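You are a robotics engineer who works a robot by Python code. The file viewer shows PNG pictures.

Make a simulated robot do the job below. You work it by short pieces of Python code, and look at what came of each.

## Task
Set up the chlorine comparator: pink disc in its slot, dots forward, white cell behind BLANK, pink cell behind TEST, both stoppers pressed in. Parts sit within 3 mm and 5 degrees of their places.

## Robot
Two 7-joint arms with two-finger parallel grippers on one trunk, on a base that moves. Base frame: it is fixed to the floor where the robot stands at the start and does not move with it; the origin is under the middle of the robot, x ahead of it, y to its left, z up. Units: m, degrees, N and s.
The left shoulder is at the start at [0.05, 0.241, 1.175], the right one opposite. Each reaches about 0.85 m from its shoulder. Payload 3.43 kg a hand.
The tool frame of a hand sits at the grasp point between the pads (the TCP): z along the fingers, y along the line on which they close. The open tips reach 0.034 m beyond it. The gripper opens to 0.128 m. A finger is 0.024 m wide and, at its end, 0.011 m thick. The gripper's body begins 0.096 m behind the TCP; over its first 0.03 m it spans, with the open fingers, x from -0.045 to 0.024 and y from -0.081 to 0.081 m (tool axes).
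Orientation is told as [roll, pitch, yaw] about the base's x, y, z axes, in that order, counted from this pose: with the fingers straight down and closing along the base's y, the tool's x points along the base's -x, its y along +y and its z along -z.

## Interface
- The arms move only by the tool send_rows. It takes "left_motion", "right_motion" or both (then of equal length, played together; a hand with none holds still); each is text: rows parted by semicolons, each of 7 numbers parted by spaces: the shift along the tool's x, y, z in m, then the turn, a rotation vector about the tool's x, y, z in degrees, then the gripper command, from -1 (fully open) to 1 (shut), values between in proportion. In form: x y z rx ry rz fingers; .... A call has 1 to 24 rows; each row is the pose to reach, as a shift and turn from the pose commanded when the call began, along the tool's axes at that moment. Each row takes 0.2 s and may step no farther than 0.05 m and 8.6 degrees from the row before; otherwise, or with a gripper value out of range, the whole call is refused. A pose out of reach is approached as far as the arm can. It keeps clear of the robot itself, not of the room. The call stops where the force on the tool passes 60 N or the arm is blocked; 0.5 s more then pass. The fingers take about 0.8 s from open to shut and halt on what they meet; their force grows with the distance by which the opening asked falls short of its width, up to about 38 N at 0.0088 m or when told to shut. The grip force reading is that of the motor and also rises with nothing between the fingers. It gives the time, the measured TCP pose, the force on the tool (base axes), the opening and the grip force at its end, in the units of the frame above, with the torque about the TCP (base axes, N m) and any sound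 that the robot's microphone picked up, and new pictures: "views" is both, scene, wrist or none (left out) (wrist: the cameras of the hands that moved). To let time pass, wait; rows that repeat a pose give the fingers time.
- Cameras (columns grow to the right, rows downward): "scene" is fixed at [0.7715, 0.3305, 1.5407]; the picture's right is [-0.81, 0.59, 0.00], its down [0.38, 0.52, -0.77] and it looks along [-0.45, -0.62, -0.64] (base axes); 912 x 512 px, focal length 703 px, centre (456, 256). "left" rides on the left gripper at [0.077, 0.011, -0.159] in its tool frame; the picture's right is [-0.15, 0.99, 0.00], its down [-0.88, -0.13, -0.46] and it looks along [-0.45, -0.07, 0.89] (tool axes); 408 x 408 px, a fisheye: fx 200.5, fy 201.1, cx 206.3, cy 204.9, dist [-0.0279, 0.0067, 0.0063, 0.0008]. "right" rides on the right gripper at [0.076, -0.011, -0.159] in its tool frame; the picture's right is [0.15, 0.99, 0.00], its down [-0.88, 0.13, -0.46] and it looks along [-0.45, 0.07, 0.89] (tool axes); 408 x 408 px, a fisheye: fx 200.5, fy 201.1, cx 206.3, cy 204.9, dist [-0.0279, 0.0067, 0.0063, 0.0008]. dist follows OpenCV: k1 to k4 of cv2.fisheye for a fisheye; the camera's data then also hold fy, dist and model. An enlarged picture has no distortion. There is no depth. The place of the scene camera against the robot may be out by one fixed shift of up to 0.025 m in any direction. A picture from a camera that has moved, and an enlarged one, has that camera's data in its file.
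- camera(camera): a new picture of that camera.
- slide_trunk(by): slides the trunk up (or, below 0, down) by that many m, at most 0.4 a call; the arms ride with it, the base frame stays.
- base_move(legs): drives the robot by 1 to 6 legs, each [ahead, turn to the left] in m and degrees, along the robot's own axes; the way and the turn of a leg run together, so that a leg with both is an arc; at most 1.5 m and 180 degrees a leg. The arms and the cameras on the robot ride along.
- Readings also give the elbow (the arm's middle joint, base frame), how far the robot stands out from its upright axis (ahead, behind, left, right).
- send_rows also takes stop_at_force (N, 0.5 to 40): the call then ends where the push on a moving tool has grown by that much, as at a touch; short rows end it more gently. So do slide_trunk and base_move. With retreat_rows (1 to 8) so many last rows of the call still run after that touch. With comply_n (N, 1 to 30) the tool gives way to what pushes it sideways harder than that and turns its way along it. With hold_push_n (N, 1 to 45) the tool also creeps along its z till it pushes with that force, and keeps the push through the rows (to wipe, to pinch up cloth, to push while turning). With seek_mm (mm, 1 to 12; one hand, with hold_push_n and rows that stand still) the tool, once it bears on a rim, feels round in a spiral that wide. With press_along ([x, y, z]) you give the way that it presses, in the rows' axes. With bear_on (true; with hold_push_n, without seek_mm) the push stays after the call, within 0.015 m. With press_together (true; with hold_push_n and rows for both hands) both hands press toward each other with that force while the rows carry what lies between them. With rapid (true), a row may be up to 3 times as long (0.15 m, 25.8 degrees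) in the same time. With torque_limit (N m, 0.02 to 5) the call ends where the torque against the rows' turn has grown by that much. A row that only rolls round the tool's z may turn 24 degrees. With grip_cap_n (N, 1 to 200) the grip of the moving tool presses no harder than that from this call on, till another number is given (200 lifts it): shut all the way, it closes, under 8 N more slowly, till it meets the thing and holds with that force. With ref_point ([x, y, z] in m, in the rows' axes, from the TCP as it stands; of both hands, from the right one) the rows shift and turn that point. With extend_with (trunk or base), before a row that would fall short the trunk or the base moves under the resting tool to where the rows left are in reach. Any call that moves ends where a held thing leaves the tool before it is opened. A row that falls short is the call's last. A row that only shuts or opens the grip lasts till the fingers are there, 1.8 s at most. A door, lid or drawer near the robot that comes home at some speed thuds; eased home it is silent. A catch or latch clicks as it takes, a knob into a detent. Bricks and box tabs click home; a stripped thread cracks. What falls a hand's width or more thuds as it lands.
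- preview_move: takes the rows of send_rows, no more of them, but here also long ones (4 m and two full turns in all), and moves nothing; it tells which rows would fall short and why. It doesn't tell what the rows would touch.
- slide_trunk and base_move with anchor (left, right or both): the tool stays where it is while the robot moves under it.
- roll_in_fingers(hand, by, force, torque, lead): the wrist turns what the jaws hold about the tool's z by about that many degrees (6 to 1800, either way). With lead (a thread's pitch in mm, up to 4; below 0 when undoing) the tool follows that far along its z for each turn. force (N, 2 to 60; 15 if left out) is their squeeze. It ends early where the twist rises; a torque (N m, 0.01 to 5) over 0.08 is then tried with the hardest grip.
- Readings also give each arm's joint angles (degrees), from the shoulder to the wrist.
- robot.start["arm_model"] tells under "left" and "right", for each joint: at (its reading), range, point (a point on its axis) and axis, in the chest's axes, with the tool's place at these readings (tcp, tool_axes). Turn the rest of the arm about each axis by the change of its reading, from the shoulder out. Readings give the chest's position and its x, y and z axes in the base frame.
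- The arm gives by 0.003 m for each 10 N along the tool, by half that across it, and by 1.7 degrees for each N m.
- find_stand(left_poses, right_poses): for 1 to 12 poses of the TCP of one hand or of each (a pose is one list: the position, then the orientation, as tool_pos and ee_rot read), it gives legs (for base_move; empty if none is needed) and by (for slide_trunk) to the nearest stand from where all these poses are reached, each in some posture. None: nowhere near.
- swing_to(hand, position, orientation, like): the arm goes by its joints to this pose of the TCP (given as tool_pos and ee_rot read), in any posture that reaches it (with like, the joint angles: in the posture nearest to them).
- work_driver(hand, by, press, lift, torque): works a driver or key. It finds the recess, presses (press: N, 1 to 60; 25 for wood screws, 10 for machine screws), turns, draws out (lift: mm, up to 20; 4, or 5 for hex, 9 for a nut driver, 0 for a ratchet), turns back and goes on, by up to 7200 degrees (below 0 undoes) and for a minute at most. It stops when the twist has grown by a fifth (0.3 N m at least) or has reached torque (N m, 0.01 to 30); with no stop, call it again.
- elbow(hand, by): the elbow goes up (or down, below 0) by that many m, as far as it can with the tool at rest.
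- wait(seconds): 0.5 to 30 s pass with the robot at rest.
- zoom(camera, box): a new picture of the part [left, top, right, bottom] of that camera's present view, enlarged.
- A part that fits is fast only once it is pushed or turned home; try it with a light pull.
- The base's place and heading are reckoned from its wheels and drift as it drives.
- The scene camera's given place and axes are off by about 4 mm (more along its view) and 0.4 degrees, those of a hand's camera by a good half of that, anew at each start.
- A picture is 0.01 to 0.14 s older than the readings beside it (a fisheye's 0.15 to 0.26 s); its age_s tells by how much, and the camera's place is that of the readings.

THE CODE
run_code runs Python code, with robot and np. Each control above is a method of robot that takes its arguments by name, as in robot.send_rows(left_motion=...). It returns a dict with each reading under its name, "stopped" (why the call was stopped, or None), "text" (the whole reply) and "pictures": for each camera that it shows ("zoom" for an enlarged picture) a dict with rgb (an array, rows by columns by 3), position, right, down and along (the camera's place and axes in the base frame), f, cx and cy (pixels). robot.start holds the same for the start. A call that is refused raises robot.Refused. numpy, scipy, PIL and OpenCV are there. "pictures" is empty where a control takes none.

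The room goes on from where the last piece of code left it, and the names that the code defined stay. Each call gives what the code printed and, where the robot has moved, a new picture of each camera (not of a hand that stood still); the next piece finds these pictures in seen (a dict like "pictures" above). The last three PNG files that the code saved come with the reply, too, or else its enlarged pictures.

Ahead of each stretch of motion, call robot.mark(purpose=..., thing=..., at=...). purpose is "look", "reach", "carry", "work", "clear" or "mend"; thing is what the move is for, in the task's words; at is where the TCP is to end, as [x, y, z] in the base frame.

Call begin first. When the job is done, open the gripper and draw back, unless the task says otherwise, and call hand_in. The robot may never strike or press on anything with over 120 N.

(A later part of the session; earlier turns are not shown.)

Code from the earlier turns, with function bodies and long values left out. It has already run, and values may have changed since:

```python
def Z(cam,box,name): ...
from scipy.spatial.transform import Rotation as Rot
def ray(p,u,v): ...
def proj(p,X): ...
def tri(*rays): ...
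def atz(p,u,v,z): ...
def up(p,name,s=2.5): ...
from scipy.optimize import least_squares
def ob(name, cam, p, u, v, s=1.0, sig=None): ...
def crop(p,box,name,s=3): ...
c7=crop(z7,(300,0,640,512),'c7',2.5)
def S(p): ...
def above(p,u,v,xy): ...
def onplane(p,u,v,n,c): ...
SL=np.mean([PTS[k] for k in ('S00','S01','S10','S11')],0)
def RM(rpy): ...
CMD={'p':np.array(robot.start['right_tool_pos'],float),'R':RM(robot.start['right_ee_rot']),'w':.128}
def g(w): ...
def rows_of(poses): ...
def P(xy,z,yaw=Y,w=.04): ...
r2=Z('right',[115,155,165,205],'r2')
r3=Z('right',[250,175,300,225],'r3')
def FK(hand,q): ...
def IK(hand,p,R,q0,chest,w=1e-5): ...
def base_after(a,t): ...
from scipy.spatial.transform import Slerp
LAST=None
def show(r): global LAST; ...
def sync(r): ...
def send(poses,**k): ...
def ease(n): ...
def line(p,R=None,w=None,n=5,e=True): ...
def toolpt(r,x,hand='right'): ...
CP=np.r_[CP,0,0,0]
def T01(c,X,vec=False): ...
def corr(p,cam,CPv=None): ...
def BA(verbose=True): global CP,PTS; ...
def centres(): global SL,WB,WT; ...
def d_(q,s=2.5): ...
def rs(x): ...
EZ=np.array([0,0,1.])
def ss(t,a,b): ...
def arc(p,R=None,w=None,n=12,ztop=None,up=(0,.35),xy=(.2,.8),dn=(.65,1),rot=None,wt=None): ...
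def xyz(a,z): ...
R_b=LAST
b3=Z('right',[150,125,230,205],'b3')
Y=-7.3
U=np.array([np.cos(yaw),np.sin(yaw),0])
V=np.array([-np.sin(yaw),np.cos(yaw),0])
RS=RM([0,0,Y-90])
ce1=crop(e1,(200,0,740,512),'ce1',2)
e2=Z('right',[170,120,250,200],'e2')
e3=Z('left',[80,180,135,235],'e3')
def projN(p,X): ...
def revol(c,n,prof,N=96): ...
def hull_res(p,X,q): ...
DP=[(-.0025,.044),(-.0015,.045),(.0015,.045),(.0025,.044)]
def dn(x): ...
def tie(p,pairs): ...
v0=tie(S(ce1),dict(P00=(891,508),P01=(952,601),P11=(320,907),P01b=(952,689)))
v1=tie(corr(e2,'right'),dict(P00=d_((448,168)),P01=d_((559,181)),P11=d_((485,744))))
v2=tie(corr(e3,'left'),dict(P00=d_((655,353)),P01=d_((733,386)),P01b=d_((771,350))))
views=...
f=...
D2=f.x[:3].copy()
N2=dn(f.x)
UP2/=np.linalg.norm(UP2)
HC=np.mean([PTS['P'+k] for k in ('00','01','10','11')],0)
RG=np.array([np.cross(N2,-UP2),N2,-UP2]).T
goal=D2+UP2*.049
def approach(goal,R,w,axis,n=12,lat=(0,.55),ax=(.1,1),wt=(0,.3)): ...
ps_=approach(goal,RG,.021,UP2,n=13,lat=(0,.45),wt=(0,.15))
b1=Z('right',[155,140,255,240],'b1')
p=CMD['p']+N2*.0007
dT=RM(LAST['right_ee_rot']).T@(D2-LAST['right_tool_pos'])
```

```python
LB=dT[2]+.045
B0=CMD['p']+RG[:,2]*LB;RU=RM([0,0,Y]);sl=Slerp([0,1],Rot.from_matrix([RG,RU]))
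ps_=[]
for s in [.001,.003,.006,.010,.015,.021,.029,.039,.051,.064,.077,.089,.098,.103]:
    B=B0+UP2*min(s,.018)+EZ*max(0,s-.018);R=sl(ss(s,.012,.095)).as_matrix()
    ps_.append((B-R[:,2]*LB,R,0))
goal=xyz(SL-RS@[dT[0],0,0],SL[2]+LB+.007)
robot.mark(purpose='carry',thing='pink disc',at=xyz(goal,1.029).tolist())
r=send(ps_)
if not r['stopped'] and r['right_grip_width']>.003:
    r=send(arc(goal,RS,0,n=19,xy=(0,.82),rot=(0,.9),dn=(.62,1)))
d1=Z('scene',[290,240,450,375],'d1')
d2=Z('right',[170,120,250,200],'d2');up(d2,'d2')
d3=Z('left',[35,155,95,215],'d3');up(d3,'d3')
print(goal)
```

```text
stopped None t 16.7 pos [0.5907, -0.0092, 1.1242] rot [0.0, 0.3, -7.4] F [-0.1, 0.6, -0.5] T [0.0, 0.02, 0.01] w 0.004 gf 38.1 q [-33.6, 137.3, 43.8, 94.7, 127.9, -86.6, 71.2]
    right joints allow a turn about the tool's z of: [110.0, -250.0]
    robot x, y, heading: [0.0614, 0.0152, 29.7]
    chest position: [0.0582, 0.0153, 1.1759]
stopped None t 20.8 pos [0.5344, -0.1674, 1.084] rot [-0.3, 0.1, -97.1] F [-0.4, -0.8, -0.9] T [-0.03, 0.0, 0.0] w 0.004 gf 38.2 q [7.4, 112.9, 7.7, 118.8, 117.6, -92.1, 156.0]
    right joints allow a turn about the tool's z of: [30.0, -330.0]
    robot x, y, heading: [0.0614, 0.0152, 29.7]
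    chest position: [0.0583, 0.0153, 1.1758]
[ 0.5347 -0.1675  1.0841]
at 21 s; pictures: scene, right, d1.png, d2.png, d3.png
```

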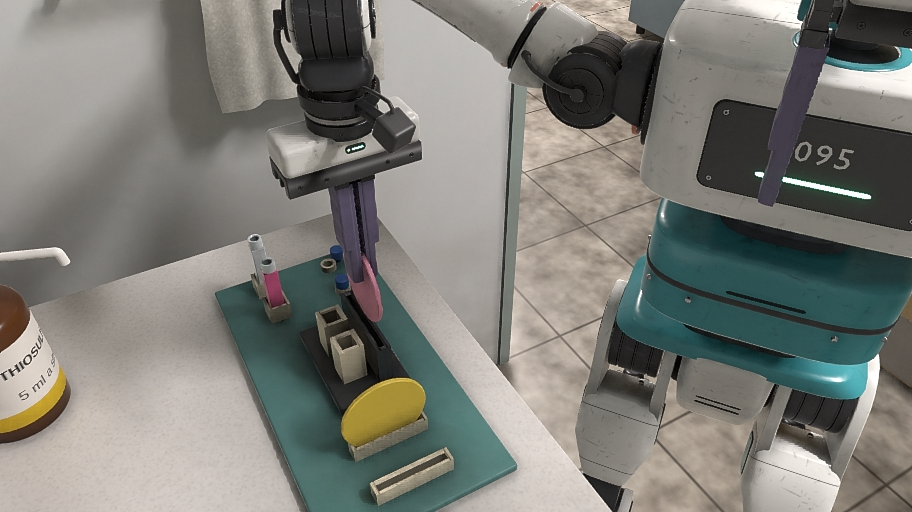

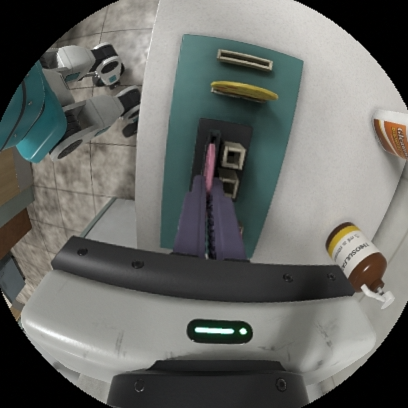

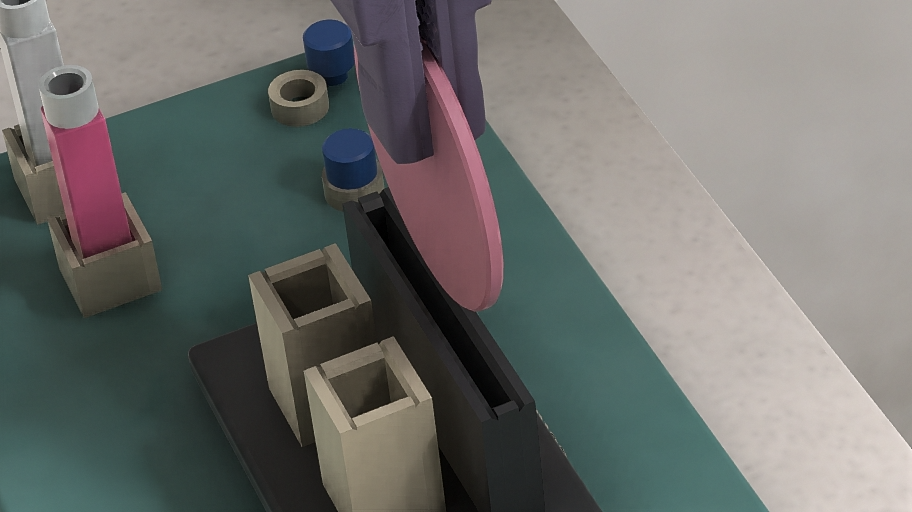

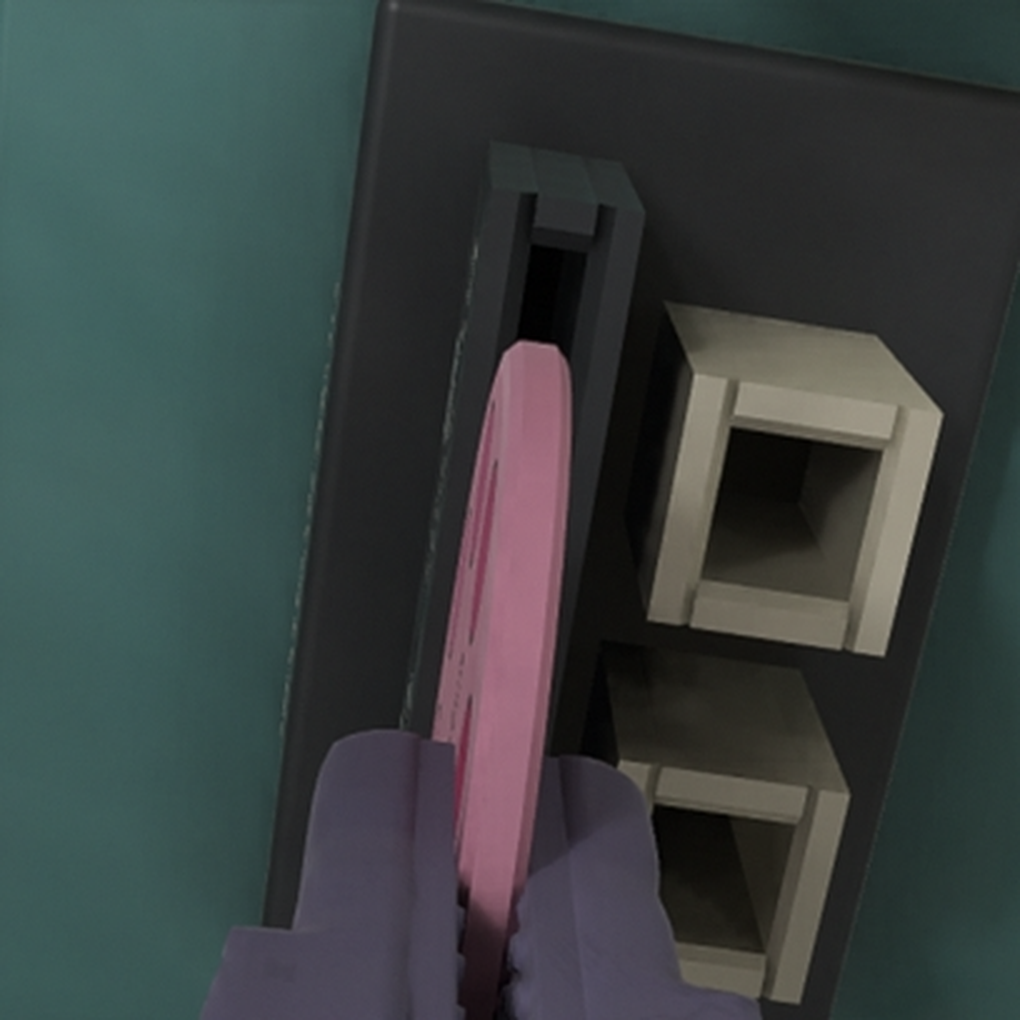

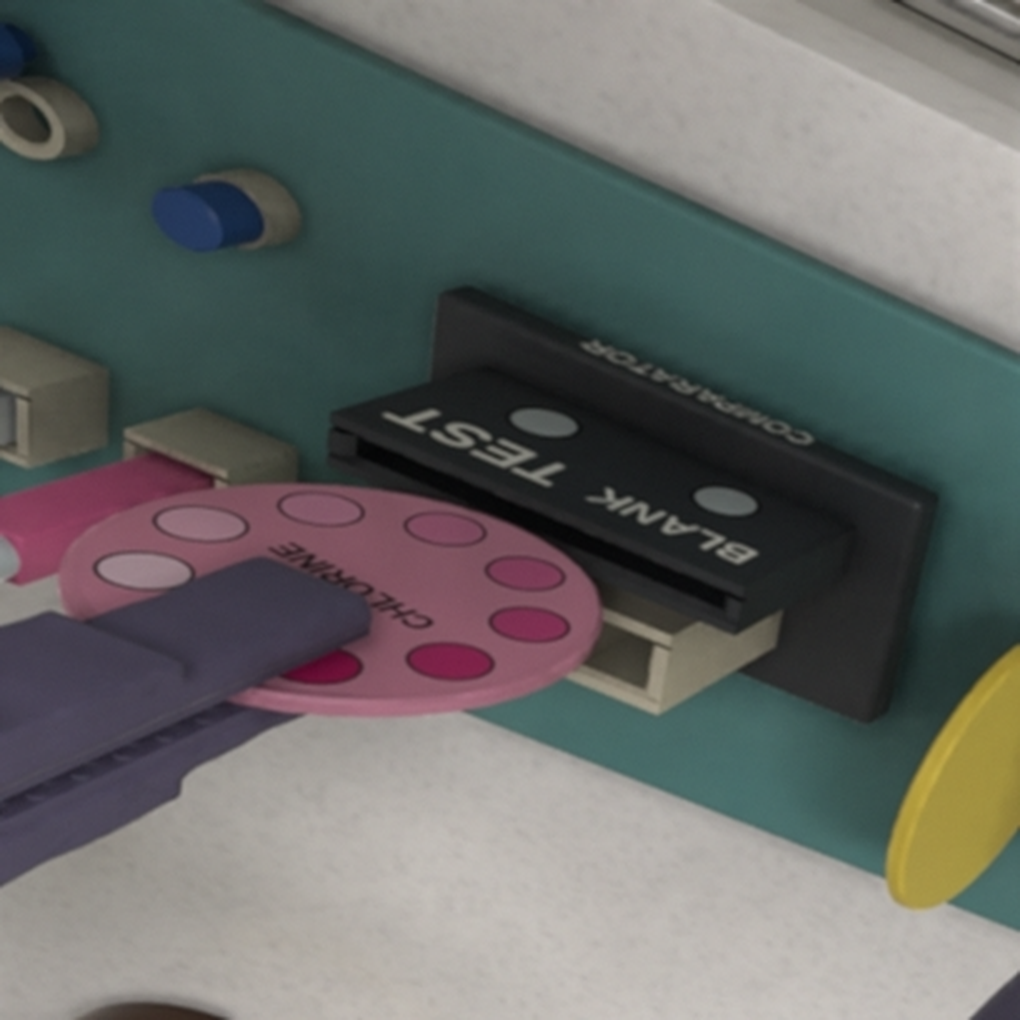

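```python
for n,q in dict(S01=(488,189),S11=(645,210),B01=(693,374),B11=(944,412),B10=(884,656),B00=(647,621),T11=(850,793),T10=(799,1004)).items():
    print(n,((proj(corr(d2,'right'),PTS[n])+.5)*2.5-.5-q).round(1));ob(n,'right',d2,*q,s=2.5)
for n,q in dict(S00=(331,415),S01=(746,590),S11=(737,633),B11=(657,714),s2=(186,218),ring=(27,122)).items(): ob(n,'left',d3,*q,s=2.5,sig=2)
BA(False);centres()
v0=S(d1);v1=corr(d2,'right');v2=tie(corr(d3,'left'),dict(S00=d_((331,415)),S01=d_((746,590)),S11=d_((737,633)),B11=d_((657,714))))
v1=tie(v1,dict(S01=d_((488,189)),S11=d_((645,210)),B01=d_((693,374)),B00=d_((647,621))))
views=[(v0,[(440,66),(468,122),(491,190),(503,255),(499,295),(482,310),(455,298),(420,255),(390,195),(372,140)]),
(v1,[d_(q) for q in [(535,342),(503,358),(480,450),(455,580),(435,720),(571,380),(570,480),(560,620),(547,740)]]),
(v2,[d_(q) for q in [(59,575),(80,535),(150,500),(270,483),(400,494),(500,522),(580,570),(602,615),(575,668),(490,705),(380,717),(250,705)]])]
def dn2(x): return Rot.from_rotvec(V*x[3]+EZ*x[4]).apply(U)
x0=toolpt(LAST,dT)
f=least_squares(lambda x:np.concatenate([hull_res(p,revol(x[:3],dn2(x),DP),q) for p,q in views]),[*x0,0,0],x_scale=[1e-3]*3+[.02]*2)
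print(f.x[:3],x0,np.degrees(f.x[3:]),(f.fun*1e3).round(1));print('off slot u,v',(f.x[:3]-SL)@U,(f.x[:3]-SL)@V,'by kinematics',(x0-SL)@U,(x0-SL)@V)
D3=f.x[:3].copy();N3=dn2(f.x)
Q=np.array([onplane(v2,*d_(q),N3,D3@N3-.0025)-D3 for q in [(144,570),(201,523),(320,508),(445,528),(525,573),(530,624),(450,661),(428,622),(283,550)]])
Q2=np.c_[Q@V,Q[:,2]];c=least_squares(lambda x:np.hypot(*(Q2[:7]-x[:2]).T)-x[2],[0,0,.03]).x;print(c)
print(np.degrees(np.arctan2(-(Q2[:7,0]-c[0]),Q2[:7,1]-c[1]))%360, 'text',np.degrees(np.arctan2(Q2[7,1]-Q2[8,1],Q2[7,0]-Q2[8,0])))
```

```text
S01 [ 1.2 -7.7]
S11 [-2.1 -3.4]
B01 [ 2.2 -5.6]
B11 [ 2.1 -2.9]
B10 [3.3 0.2]
B00 [ 1.3 -2.7]
T11 [4.1 0.7]
T10 [4.9 3.8]
scene [-0.0036  0.0123  0.006 ] [0.3434 0.0242 0.2199]
left [ 0.0009 -0.001   0.0081] [ 0.12   -0.12    0.1334]
right [ 0.0012 -0.0014  0.0028] [ 0.0575 -0.4466  0.038 ]
drift [0.0015 0.0033] -0.2540871157238831
rms 0.5394020132628659 [('rc1', 'right', array([ 1.5, -0.1])), ('rg0', 'scene', array([-1.6,  0.3])), ('S11', 'right', array([-1.9,  0. ]))]
[ 0.5344 -0.1696  0.9835] [ 0.5612 -0.1953  0.9836] [ 0.5669 -0.1518  0.9836] yaw -7.396998641298077
holder yaw -7.29434809133197
mat yaw -7.497464605417428
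tie px [[-0.6, 2.2], [0.1, 1.6], [0.2, -0.7], [-0.7, -0.0]]
tie px [[-0.0, 1.1], [1.1, 0.0], [-0.1, 0.8], [0.1, 0.2]]
[ 0.5322 -0.1701  1.0376] [ 0.5336 -0.1691  1.0356] [0.5567 0.6137] [-0.3  0.2  0.3  0.3  0.4  0.7 -0.3  0.3  0.4 -0.2  0.2 -0.1  0.2  0.5
  0.5  0.2  0.2  0.3  0.3 -0.7 -0.1  0.3  0.2 -0.3 -0.6 -0.7 -0.7 -0.4
  0.  -0.1 -0.3]
off slot u,v -0.002116279203836478 -0.000758066908602233 by kinematics -0.000849590037085462 0.0003924704176155496
[-0.0005 -0.0004  0.0326]
[ 50.8409  91.     130.677  170.5268 211.0426 251.0043 291.1542] text 7.469369487495099
at 21 s; pictures: none, as the robot has not moved
```

```python
Y=-7.35;yaw=np.radians(Y);U=np.array([np.cos(yaw),np.sin(yaw),0]);V=np.array([-np.sin(yaw),np.cos(yaw),0])
def about(c,rv,shift,n,w=None):
    out=[]
    for s in ease(n):
        Rr=Rot.from_rotvec(np.array(rv)*s,degrees=True).as_matrix()
        out.append((c+Rr@(CMD['p']-c)+np.array(shift)*s,Rr@CMD['R'],CMD['w'] if w is None else w))
    return out
dT=RM(LAST['right_ee_rot']).T@(D3-LAST['right_tool_pos'])
r=send(about(D3,-10.8*U-.5*EZ-.4*V,U*.002+V*.0005-EZ*.007,5))
d1=Z('scene',[290,240,450,375],'d1');cd1=crop(d1,(300,40,600,450),'cd1',2.5)
d2=Z('right',[170,135,250,215],'d2');up(d2,'d2')
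d3=Z('left',[35,155,95,215],'d3');up(d3,'d3')
x0=toolpt(LAST,dT);print((x0-SL)@U,(x0-SL)@V,x0[2])
```

```text
stopped None t 22.2 pos [0.5373, -0.1592, 1.0751] rot [0.3, -10.4, -97.6] F [0.2, -0.3, -1.0] T [0.02, 0.0, -0.01] w 0.004 gf 38.7 q [-7.4, 124.6, 15.0, 117.8, 119.2, -88.9, 159.1]
    right joints allow a turn about the tool's z of: [20.0, -340.0]
    robot x, y, heading: [0.0614, 0.0152, 29.7]
    chest position: [0.0583, 0.0154, 1.1758]
0.00013498957856194338 -0.0006554585295015295 1.0299793278326899
at 22 s; pictures: scene, right, cd1.png, d2.png, d3.png
```

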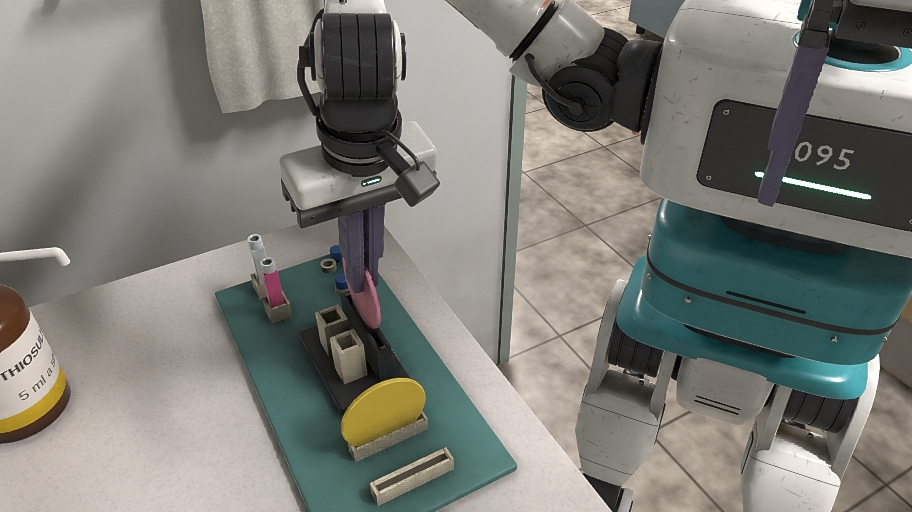

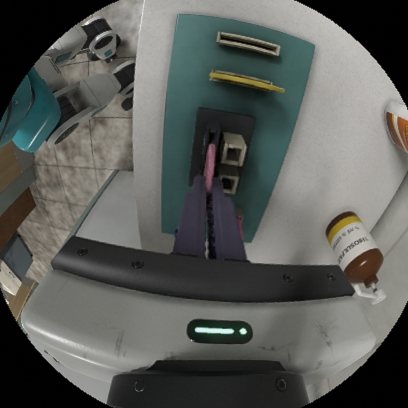

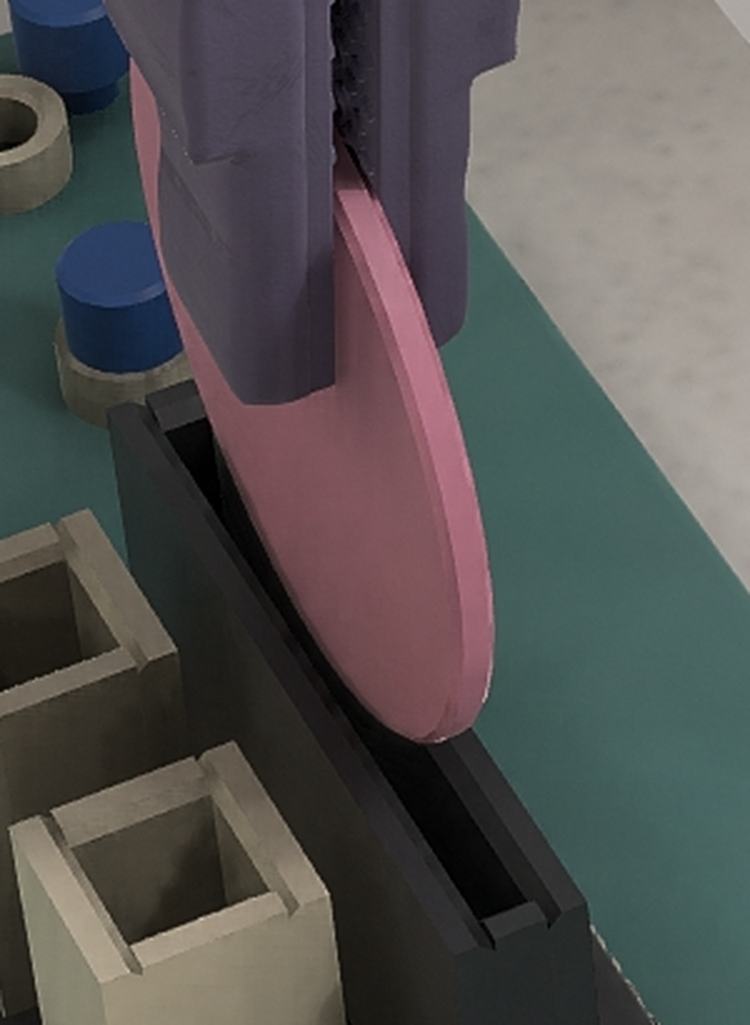

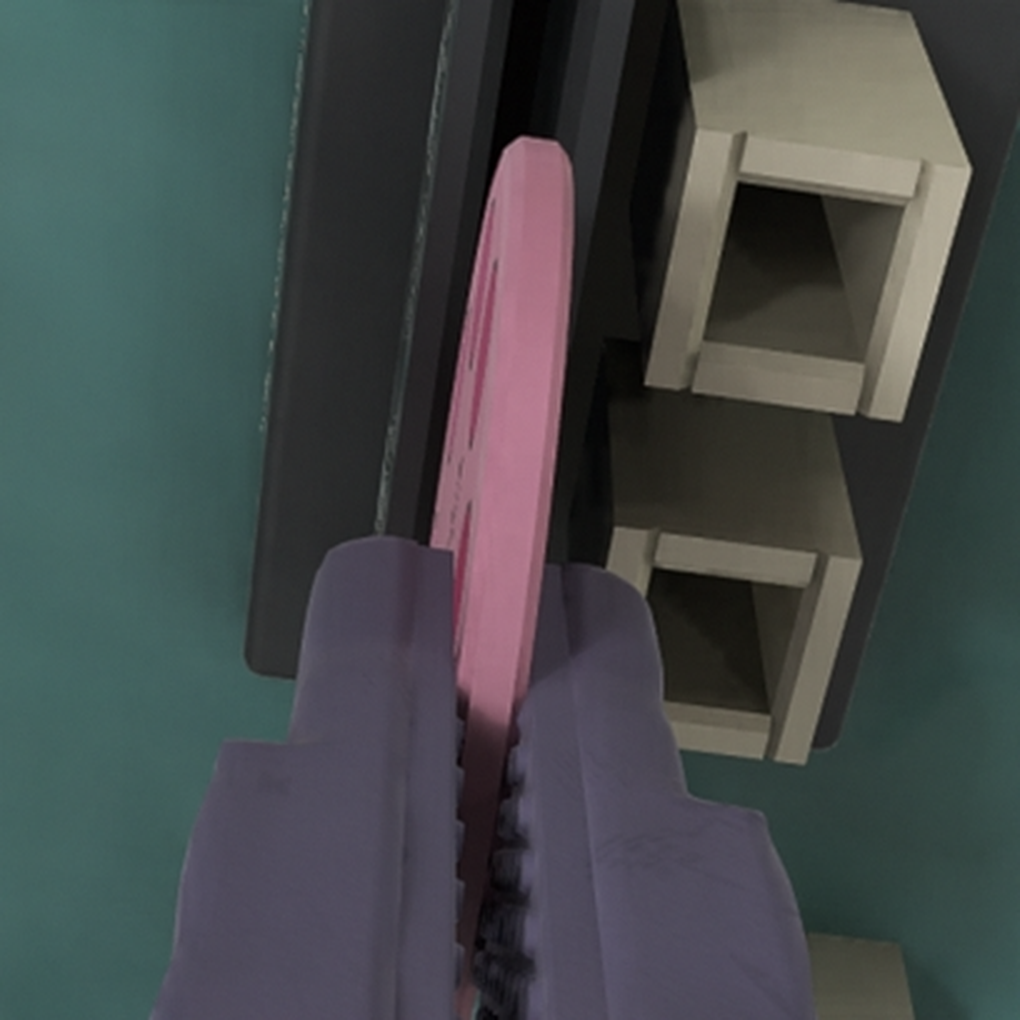

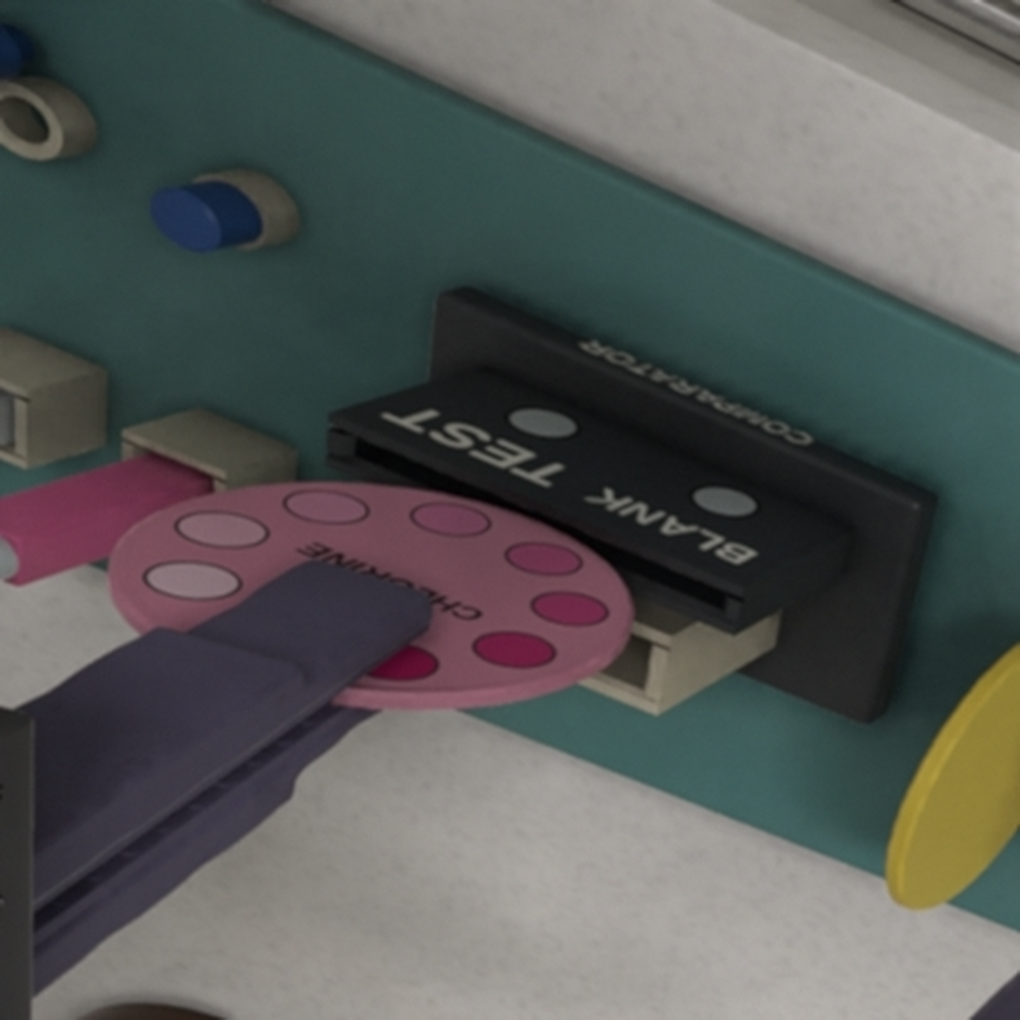

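```python
goal=CMD['p']+V*.0004-EZ*.054
robot.mark(purpose='carry',thing='pink disc',at=(goal+EZ*.004).tolist())
r=send(line(goal,n=14),stop_at_force=5)
x0=toolpt(LAST,dT);print((x0-SL)@U,(x0-SL)@V,x0[2])
d1=Z('scene',[290,260,450,395],'d1')
d3=Z('left',[35,155,95,215],'d3');up(d3,'d3',2)
```

```text
stopped stopped in row 13 (right hand): the force on the tool changed by as much as was asked; the commanded pose now lies on the row's line, as far along as the tool got t 25.4 pos [0.5364, -0.1589, 1.026] rot [0.4, -10.6, -97.5] F [0.5, -1.1, 0.5] T [-0.02, 0.03, 0.0] w 0.004 gf 38.2 q [-12.3, 123.2, 12.4, 121.2, 113.8, -82.3, 162.1]
    right joints allow a turn about the tool's z of: [20.0, -340.0]
    robot x, y, heading: [0.0614, 0.0152, 29.7]
    chest position: [0.0582, 0.0153, 1.1758]
    stopped in row 13 (right hand): the force on the tool changed by as much as was asked; the commanded pose now lies on the row's line, as far along as the tool got
-0.0006954794631222135 -0.0006336023045319173 0.9809170883767873
at 25 s; pictures: scene, right, d1.png, d3.png
```

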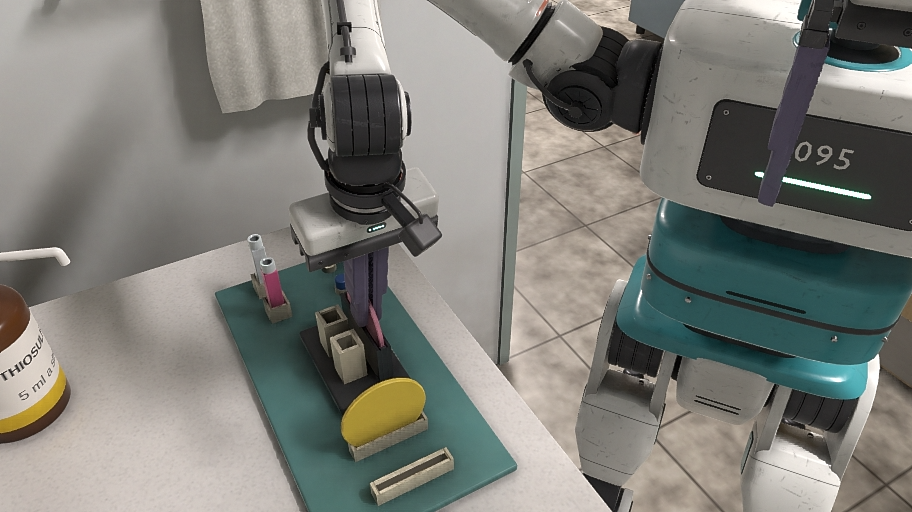

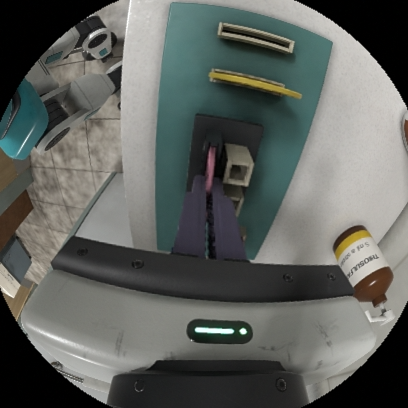

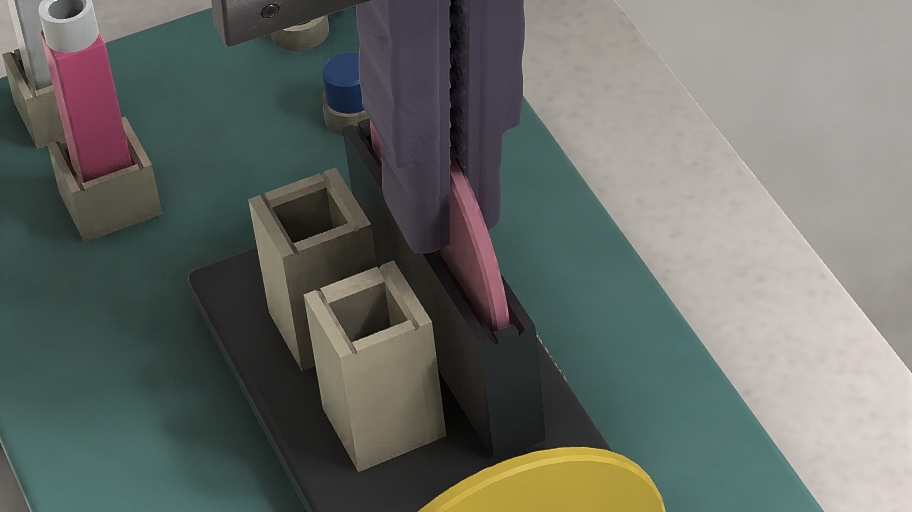

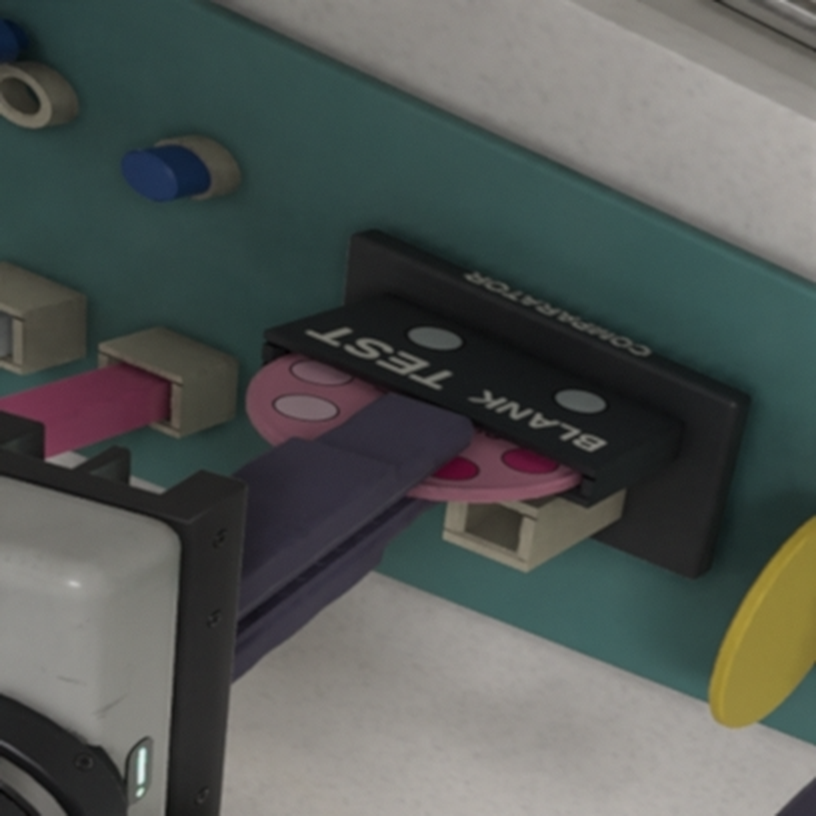

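```python
cw,cp=PTS['cw'].copy(),PTS['cp'].copy();print(cw,cp)
robot.mark(purpose='clear',thing='pink disc',at=xyz(CMD['p'],1.078).tolist())
r=send([(CMD['p'],CMD['R'],.032)])
RU=RM([0,0,Y])
goal=xyz(cw,1.008)
ps_=arc(goal,RU,.032,n=24,ztop=1.078,up=(0,.22),xy=(.17,.72),rot=(.15,.83),dn=(.7,1))
robot.mark(purpose='reach',thing='white cell',at=goal.tolist())
r=send(ps_)
g1=Z('right',[165,140,255,230],'g1');up(g1,'g1')
g2=Z('scene',[200,215,352,325],'g2')
g3=Z('left',[15,160,65,210],'g3');up(g3,'g3',2)
```

```text
[ 0.5796 -0.3485  1.0041] [ 0.586 -0.299  1.004]
stopped None t 26.2 pos [0.5364, -0.1588, 1.026] rot [0.4, -10.6, -97.5] F [0.0, 0.0, 0.7] T [0.0, -0.04, 0.0] w 0.0317 gf 0.1 q [-12.3, 123.2, 12.4, 121.2, 113.8, -82.3, 162.1]
    right joints allow a turn about the tool's z of: [20.0, -340.0]
    robot x, y, heading: [0.0614, 0.0152, 29.7]
    chest position: [0.0582, 0.0153, 1.1758]
stopped None t 31.5 pos [0.5798, -0.3494, 1.0096] rot [-0.3, -0.1, -7.9] F [0.2, 0.3, 0.1] T [-0.04, 0.01, 0.03] w 0.0317 gf 0.0 q [46.3, 114.5, -49.5, 104.5, 105.7, -85.6, 33.1]
    right joints allow a turn about the tool's z of: [170.0, -200.0]
    robot x, y, heading: [0.0614, 0.0152, 29.7]
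    chest position: [0.0582, 0.0153, 1.1759]
at 31 s; pictures: scene, right, g1.png, g2.png, g3.png
```

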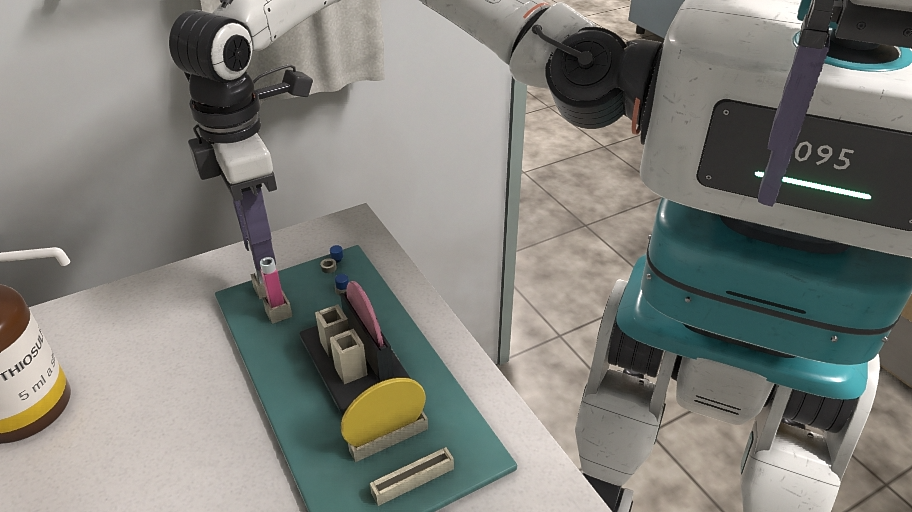

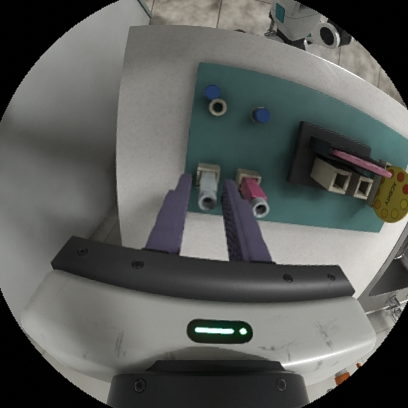

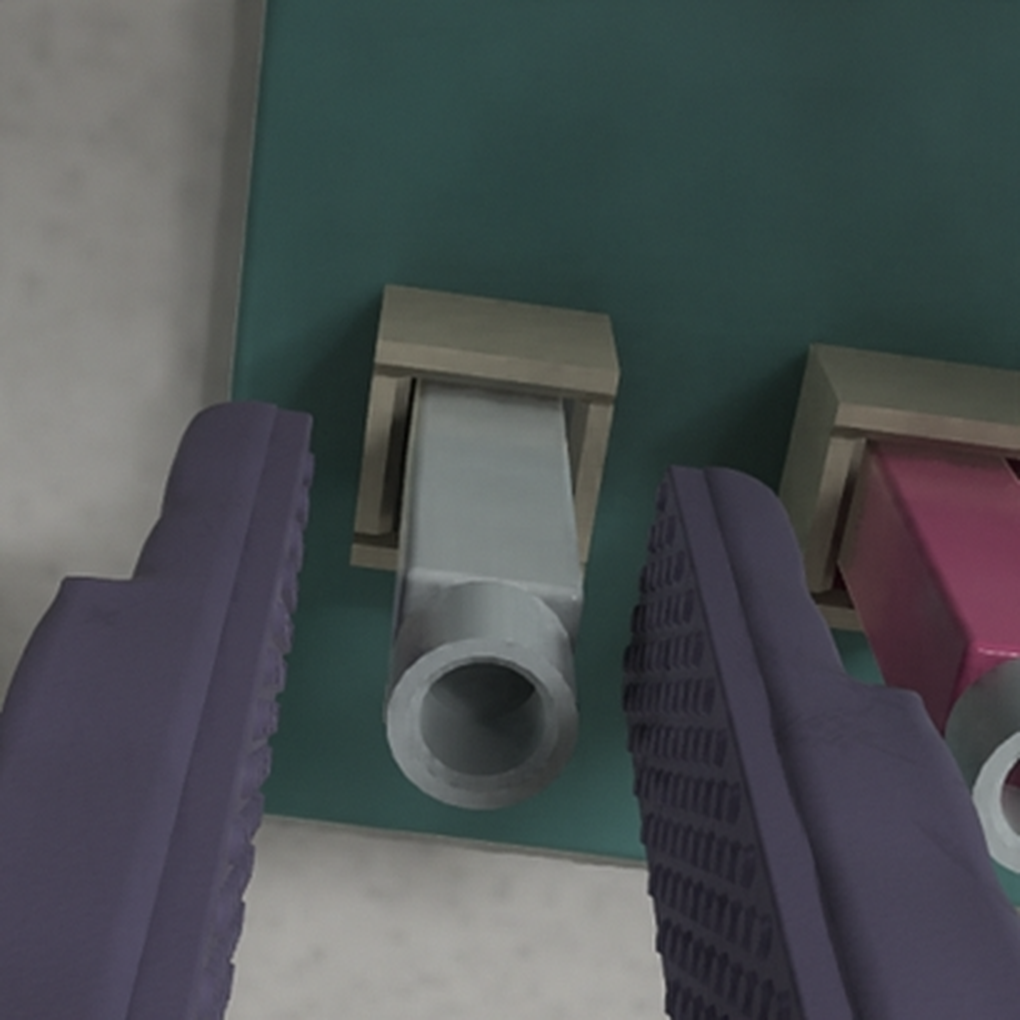

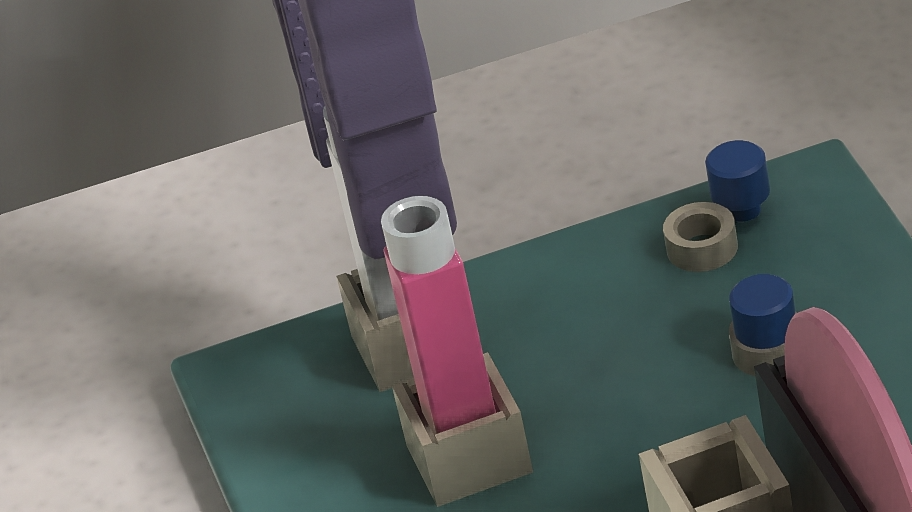

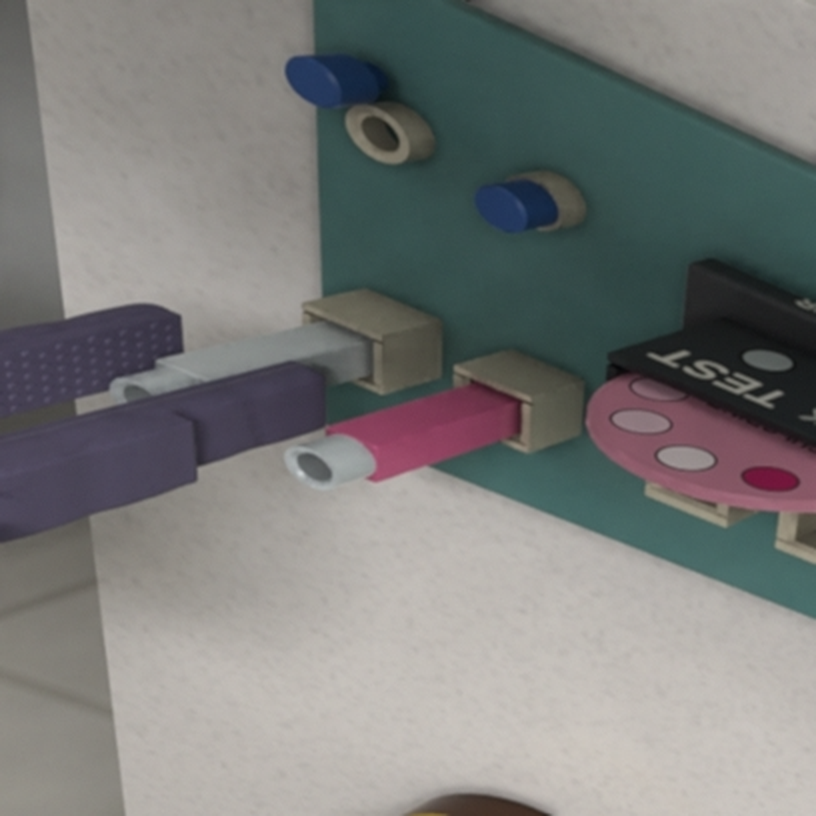

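```python
g4=Z('right',[195,75,280,135],'g4');up(g4,'g4')
g5=Z('right',[225,160,290,225],'g5');up(g5,'g5')
def totool(X,r=None):
    r=r or LAST;return RM(r['right_ee_rot']).T@(np.array(X)-r['right_tool_pos'])
G1=corr(g1,'right');X=atz(G1,*d_((482,722)),1.0045);print(X,totool(X),tri(ray(G1,*d_((482,722))),ray(S(c7),180,109)))
for sy,q in ((-1,(313,412)),(1,(668,465))): print((proj(G1,toolpt(LAST,(.0118,sy*.0166,.034)))+.5)*2.5-.5,q)
for p,ns in ((g4,['s1','s2','ring']),(g5,['cp'])):
    for n in ns: print(n,(proj(corr(p,'right'),PTS[n])+.5)*2.5-.5)
```

```text
[ 0.5815 -0.3476  1.0045] [-0.0014  0.0021  0.0051] (array([ 0.5805, -0.3473,  1.0054]), [0.0006027557339087551, 0.0006027557339086643])
[303.1956 430.8911] (313, 412)
[655.7777 479.2861] (668, 465)
s1 [192.2252 404.2415]
s2 [746.6635 676.4725]
ring [259.1562 607.9734]
cp [510.1144 742.2822]
at 31 s; pictures: g4.png, g5.png
```

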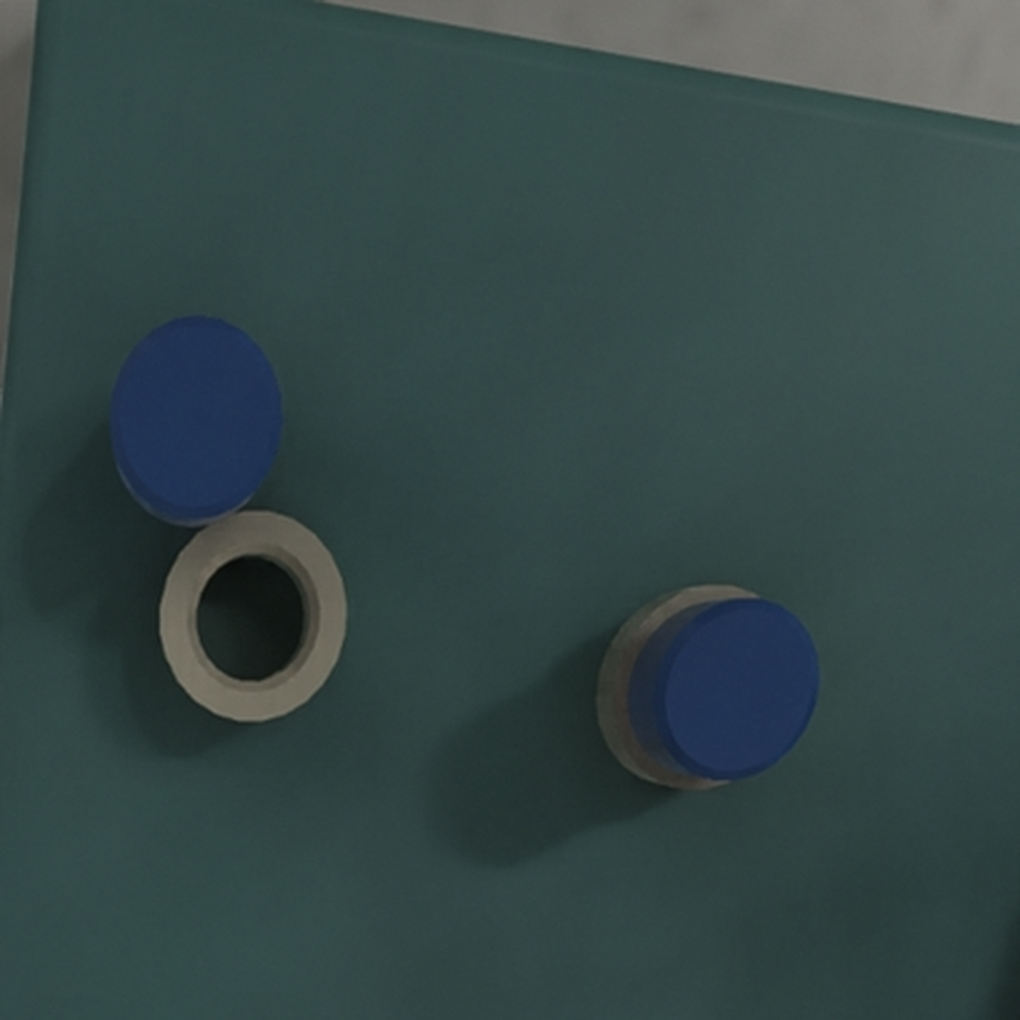

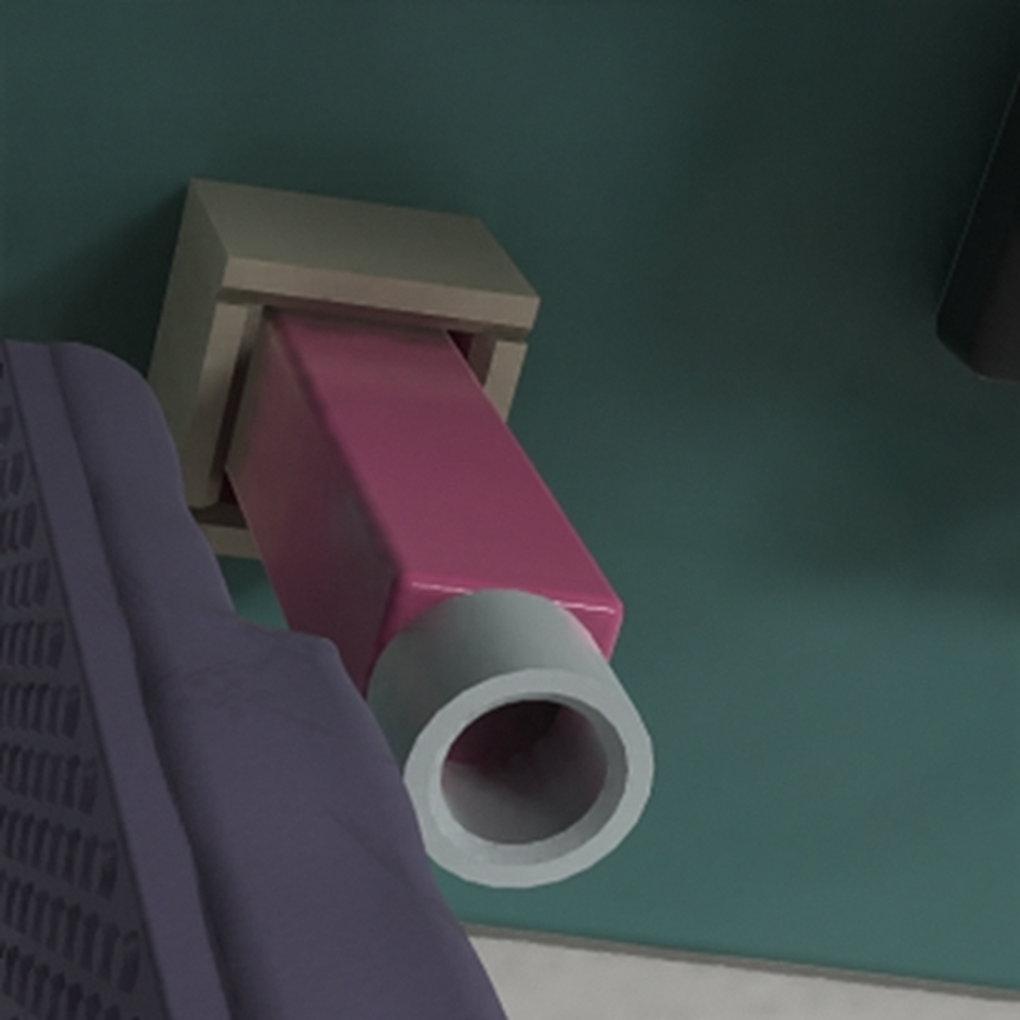

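```python
def camT(p):
    A=np.array([p['right'],p['down'],p['along']]).T;a,_,b=np.linalg.svd(A);return np.array(p['position']),a@b
L=[]
for rd,p in ((robot.start,r2),(R_b,b3),(LAST,g1),(LAST,seen['right'])):
    c,A=camT(p);Rt=RM(rd['right_ee_rot']);L.append((Rt.T@(c-rd['right_tool_pos']),Rt.T@A));print(L[-1][0],Rot.from_matrix(L[-1][1]).as_rotvec(degrees=True))
# finger corners in the raw camera frame
for p,s,qs in ((r2,2,[(516,268)]),(r3,2,[(297,216)]),(b3,2.5,[(548,660),(946,719)]),(g1,2.5,[(313,412),(668,465)])):
    print([((d_(q,s)[0]-p['cx'])/p['f'],(d_(q,s)[1]-p['cy'])/p['f']) for q in qs])
```

```text
[ 0.0767 -0.0114 -0.1595] [-22.2802 -19.3273  79.9672]
[ 0.0763 -0.012  -0.159 ] [-22.3498 -19.3141  79.818 ]
[ 0.0778 -0.0107 -0.1592] [-22.2796 -19.2108  80.0576]
[ 0.0778 -0.0107 -0.1592] [-22.2796 -19.2108  80.0576]
[(-0.3181257259001162, -0.18811701509872242)]
[(0.3274976823789489, -0.09530770876417315)]
[(-0.07438633938100322, -0.15314834578441835), (0.09551760939167556, -0.12796157950907147)]
[(-0.07186187587494167, -0.15340643957069527), (0.09379374708352774, -0.12867475501633224)]
at 31 s; pictures: none, as the robot has not moved
```

```python
ob('cw','right',g1,482,722,s=2.5,sig=2);ob('cp','right',g5,529,778,s=2.5,sig=3)
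for n,q in dict(s1=(197,412),s2=(739,688),ring=(253,616)).items(): ob(n,'right',g4,*q,s=2.5,sig=2)
ob('h00','right',g5,228,257,s=2.5,sig=3);ob('h01b','right',g5,479,218,s=2.5,sig=3)
for n,q in dict(s1=(313,83),s2=(501,208),ring=(377,134),cp=(311,466)).items(): ob(n,'left',g3,*q,s=2,sig=2)
BA(False);centres();print({k:PTS[k] for k in ('cw','cp','s1','s2','ring')})
cT=np.mean([l[0] for l in L[:3]],0);AT=Rot.from_matrix([l[1] for l in L[:3]]).mean().as_matrix()
cT0,AT0=cT.copy(),AT.copy()
cT=cT+AT@CP[12:15];AT=AT@Rot.from_rotvec(CP[15:18]).as_matrix()
def intool(p,c=None):
    q=dict(p);q['position']=cT if c is None else c;q['right'],q['down'],q['along']=AT.T;return q
FO=[(r2,d_((516,268),2),(.0118,-.0648)),(r2,d_((516,580),2),(-.0118,-.0648)),(r3,d_((297,216),2),(.0118,.0648)),(r3,d_((205,497),2),(-.0118,.0648))]+2*[(b3,d_((548,660)),(.0118,-.0172)),(b3,d_((946,719)),(.0118,.0172)),(g1,d_((313,412)),(.0118,-.0167)),(g1,d_((668,465)),(.0118,.0167))]
f=least_squares(lambda c:np.concatenate([(proj(intool(p,c),[*x,.034])-q)/p['f']*200 for p,q,x in FO]),cT);print(cT,f.x,f.fun.round(2));cT=f.x
print('cell top in tool',atz(intool(g1),*d_((482,722)),.0045))
def toolpose(r,p):
    c,A=camT(p);R2=A@AT0.T;t2=c-R2@cT0
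    return (t2+r['right_tool_pos'])/2,Rot.from_matrix([R2,RM(r['right_ee_rot'])]).mean().as_matrix()
print(toolpose(LAST,g1)[0],CMD['p'])
```

```text
scene [-0.0024  0.012   0.0064] [ 0.3232 -0.0692  0.2738]
left [ 0.0008 -0.0009  0.0082] [ 0.1186 -0.125   0.1519]
right [ 0.0013 -0.0019  0.0026] [-0.0429 -0.4383 -0.0931]
drift [0.0013 0.0022] -0.11788538754023363
rms 0.567782451169339 [('M00', 'right', array([0.2, 1.5])), ('rc0', 'right', array([1.3, 1.5])), ('rg0', 'scene', array([-1.7,  0.4])), ('rg2', 'scene', array([-1.8,  0.7])), ('S11', 'right', array([-2. ,  0.1]))]
[ 0.5345 -0.1696  0.9836] [ 0.5614 -0.1952  0.9837] [ 0.567  -0.1516  0.9838] yaw -7.26511798194378
holder yaw -7.164900425818254
mat yaw -7.366553014639015
{'cw': array([ 0.5806, -0.3474,  1.0054]), 'cp': array([ 0.5869, -0.2977,  1.0054]), 's1': array([ 0.4794, -0.3433,  0.942 ]), 's2': array([ 0.5028, -0.2868,  0.943 ]), 'ring': array([ 0.4965, -0.3366,  0.9304])}
[ 0.0776 -0.0101 -0.156 ] [ 0.0768 -0.0102 -0.1557] [ 0.1   0.15  0.09 -0.35 -0.03 -0.11  0.06  0.29 -0.11  0.04  0.13 -0.14
 -0.12  0.17 -0.01 -0.07 -0.11  0.04  0.13 -0.14 -0.12  0.17 -0.01 -0.07]
cell top in tool [-0.0027  0.0014  0.0045]
[ 0.5793 -0.349   1.0095] [ 0.5796 -0.3485  1.008 ]
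at 31 s; pictures: none, as the robot has not moved
```

```python
Y=-7.2;yaw=np.radians(Y);U=np.array([np.cos(yaw),np.sin(yaw),0]);V=np.array([-np.sin(yaw),np.cos(yaw),0]);RU=RM([0,0,Y])
def sync2(p):
    CMD['p'],CMD['R']=toolpose(LAST,p)
sync2(g1)
p=CMD['p']+U*.002+V*.0013-EZ*.0012
r=send(line(p,RU,.024,n=2)+[(p,RU,0)])
g1=Z('right',[165,140,255,230],'g1');up(g1,'g1')
print(toolpose(LAST,g1)[0],CMD['p'])
```

```text
stopped None t 32.5 pos [0.5807, -0.3476, 1.0094] rot [0.0, -0.2, -7.2] F [0.0, -0.6, -0.3] T [-0.01, 0.0, -0.01] w 0.0153 gf 37.7 q [46.5, 114.3, -49.9, 104.3, 105.8, -85.1, 32.1]
    right joints allow a turn about the tool's z of: [170.0, -200.0]
    robot x, y, heading: [0.0614, 0.0152, 29.7]
    chest position: [0.0583, 0.0153, 1.1759]
[ 0.5811 -0.3473  1.0089] [ 0.5815 -0.3479  1.0083]
at 33 s; pictures: scene, right, g1.png
```

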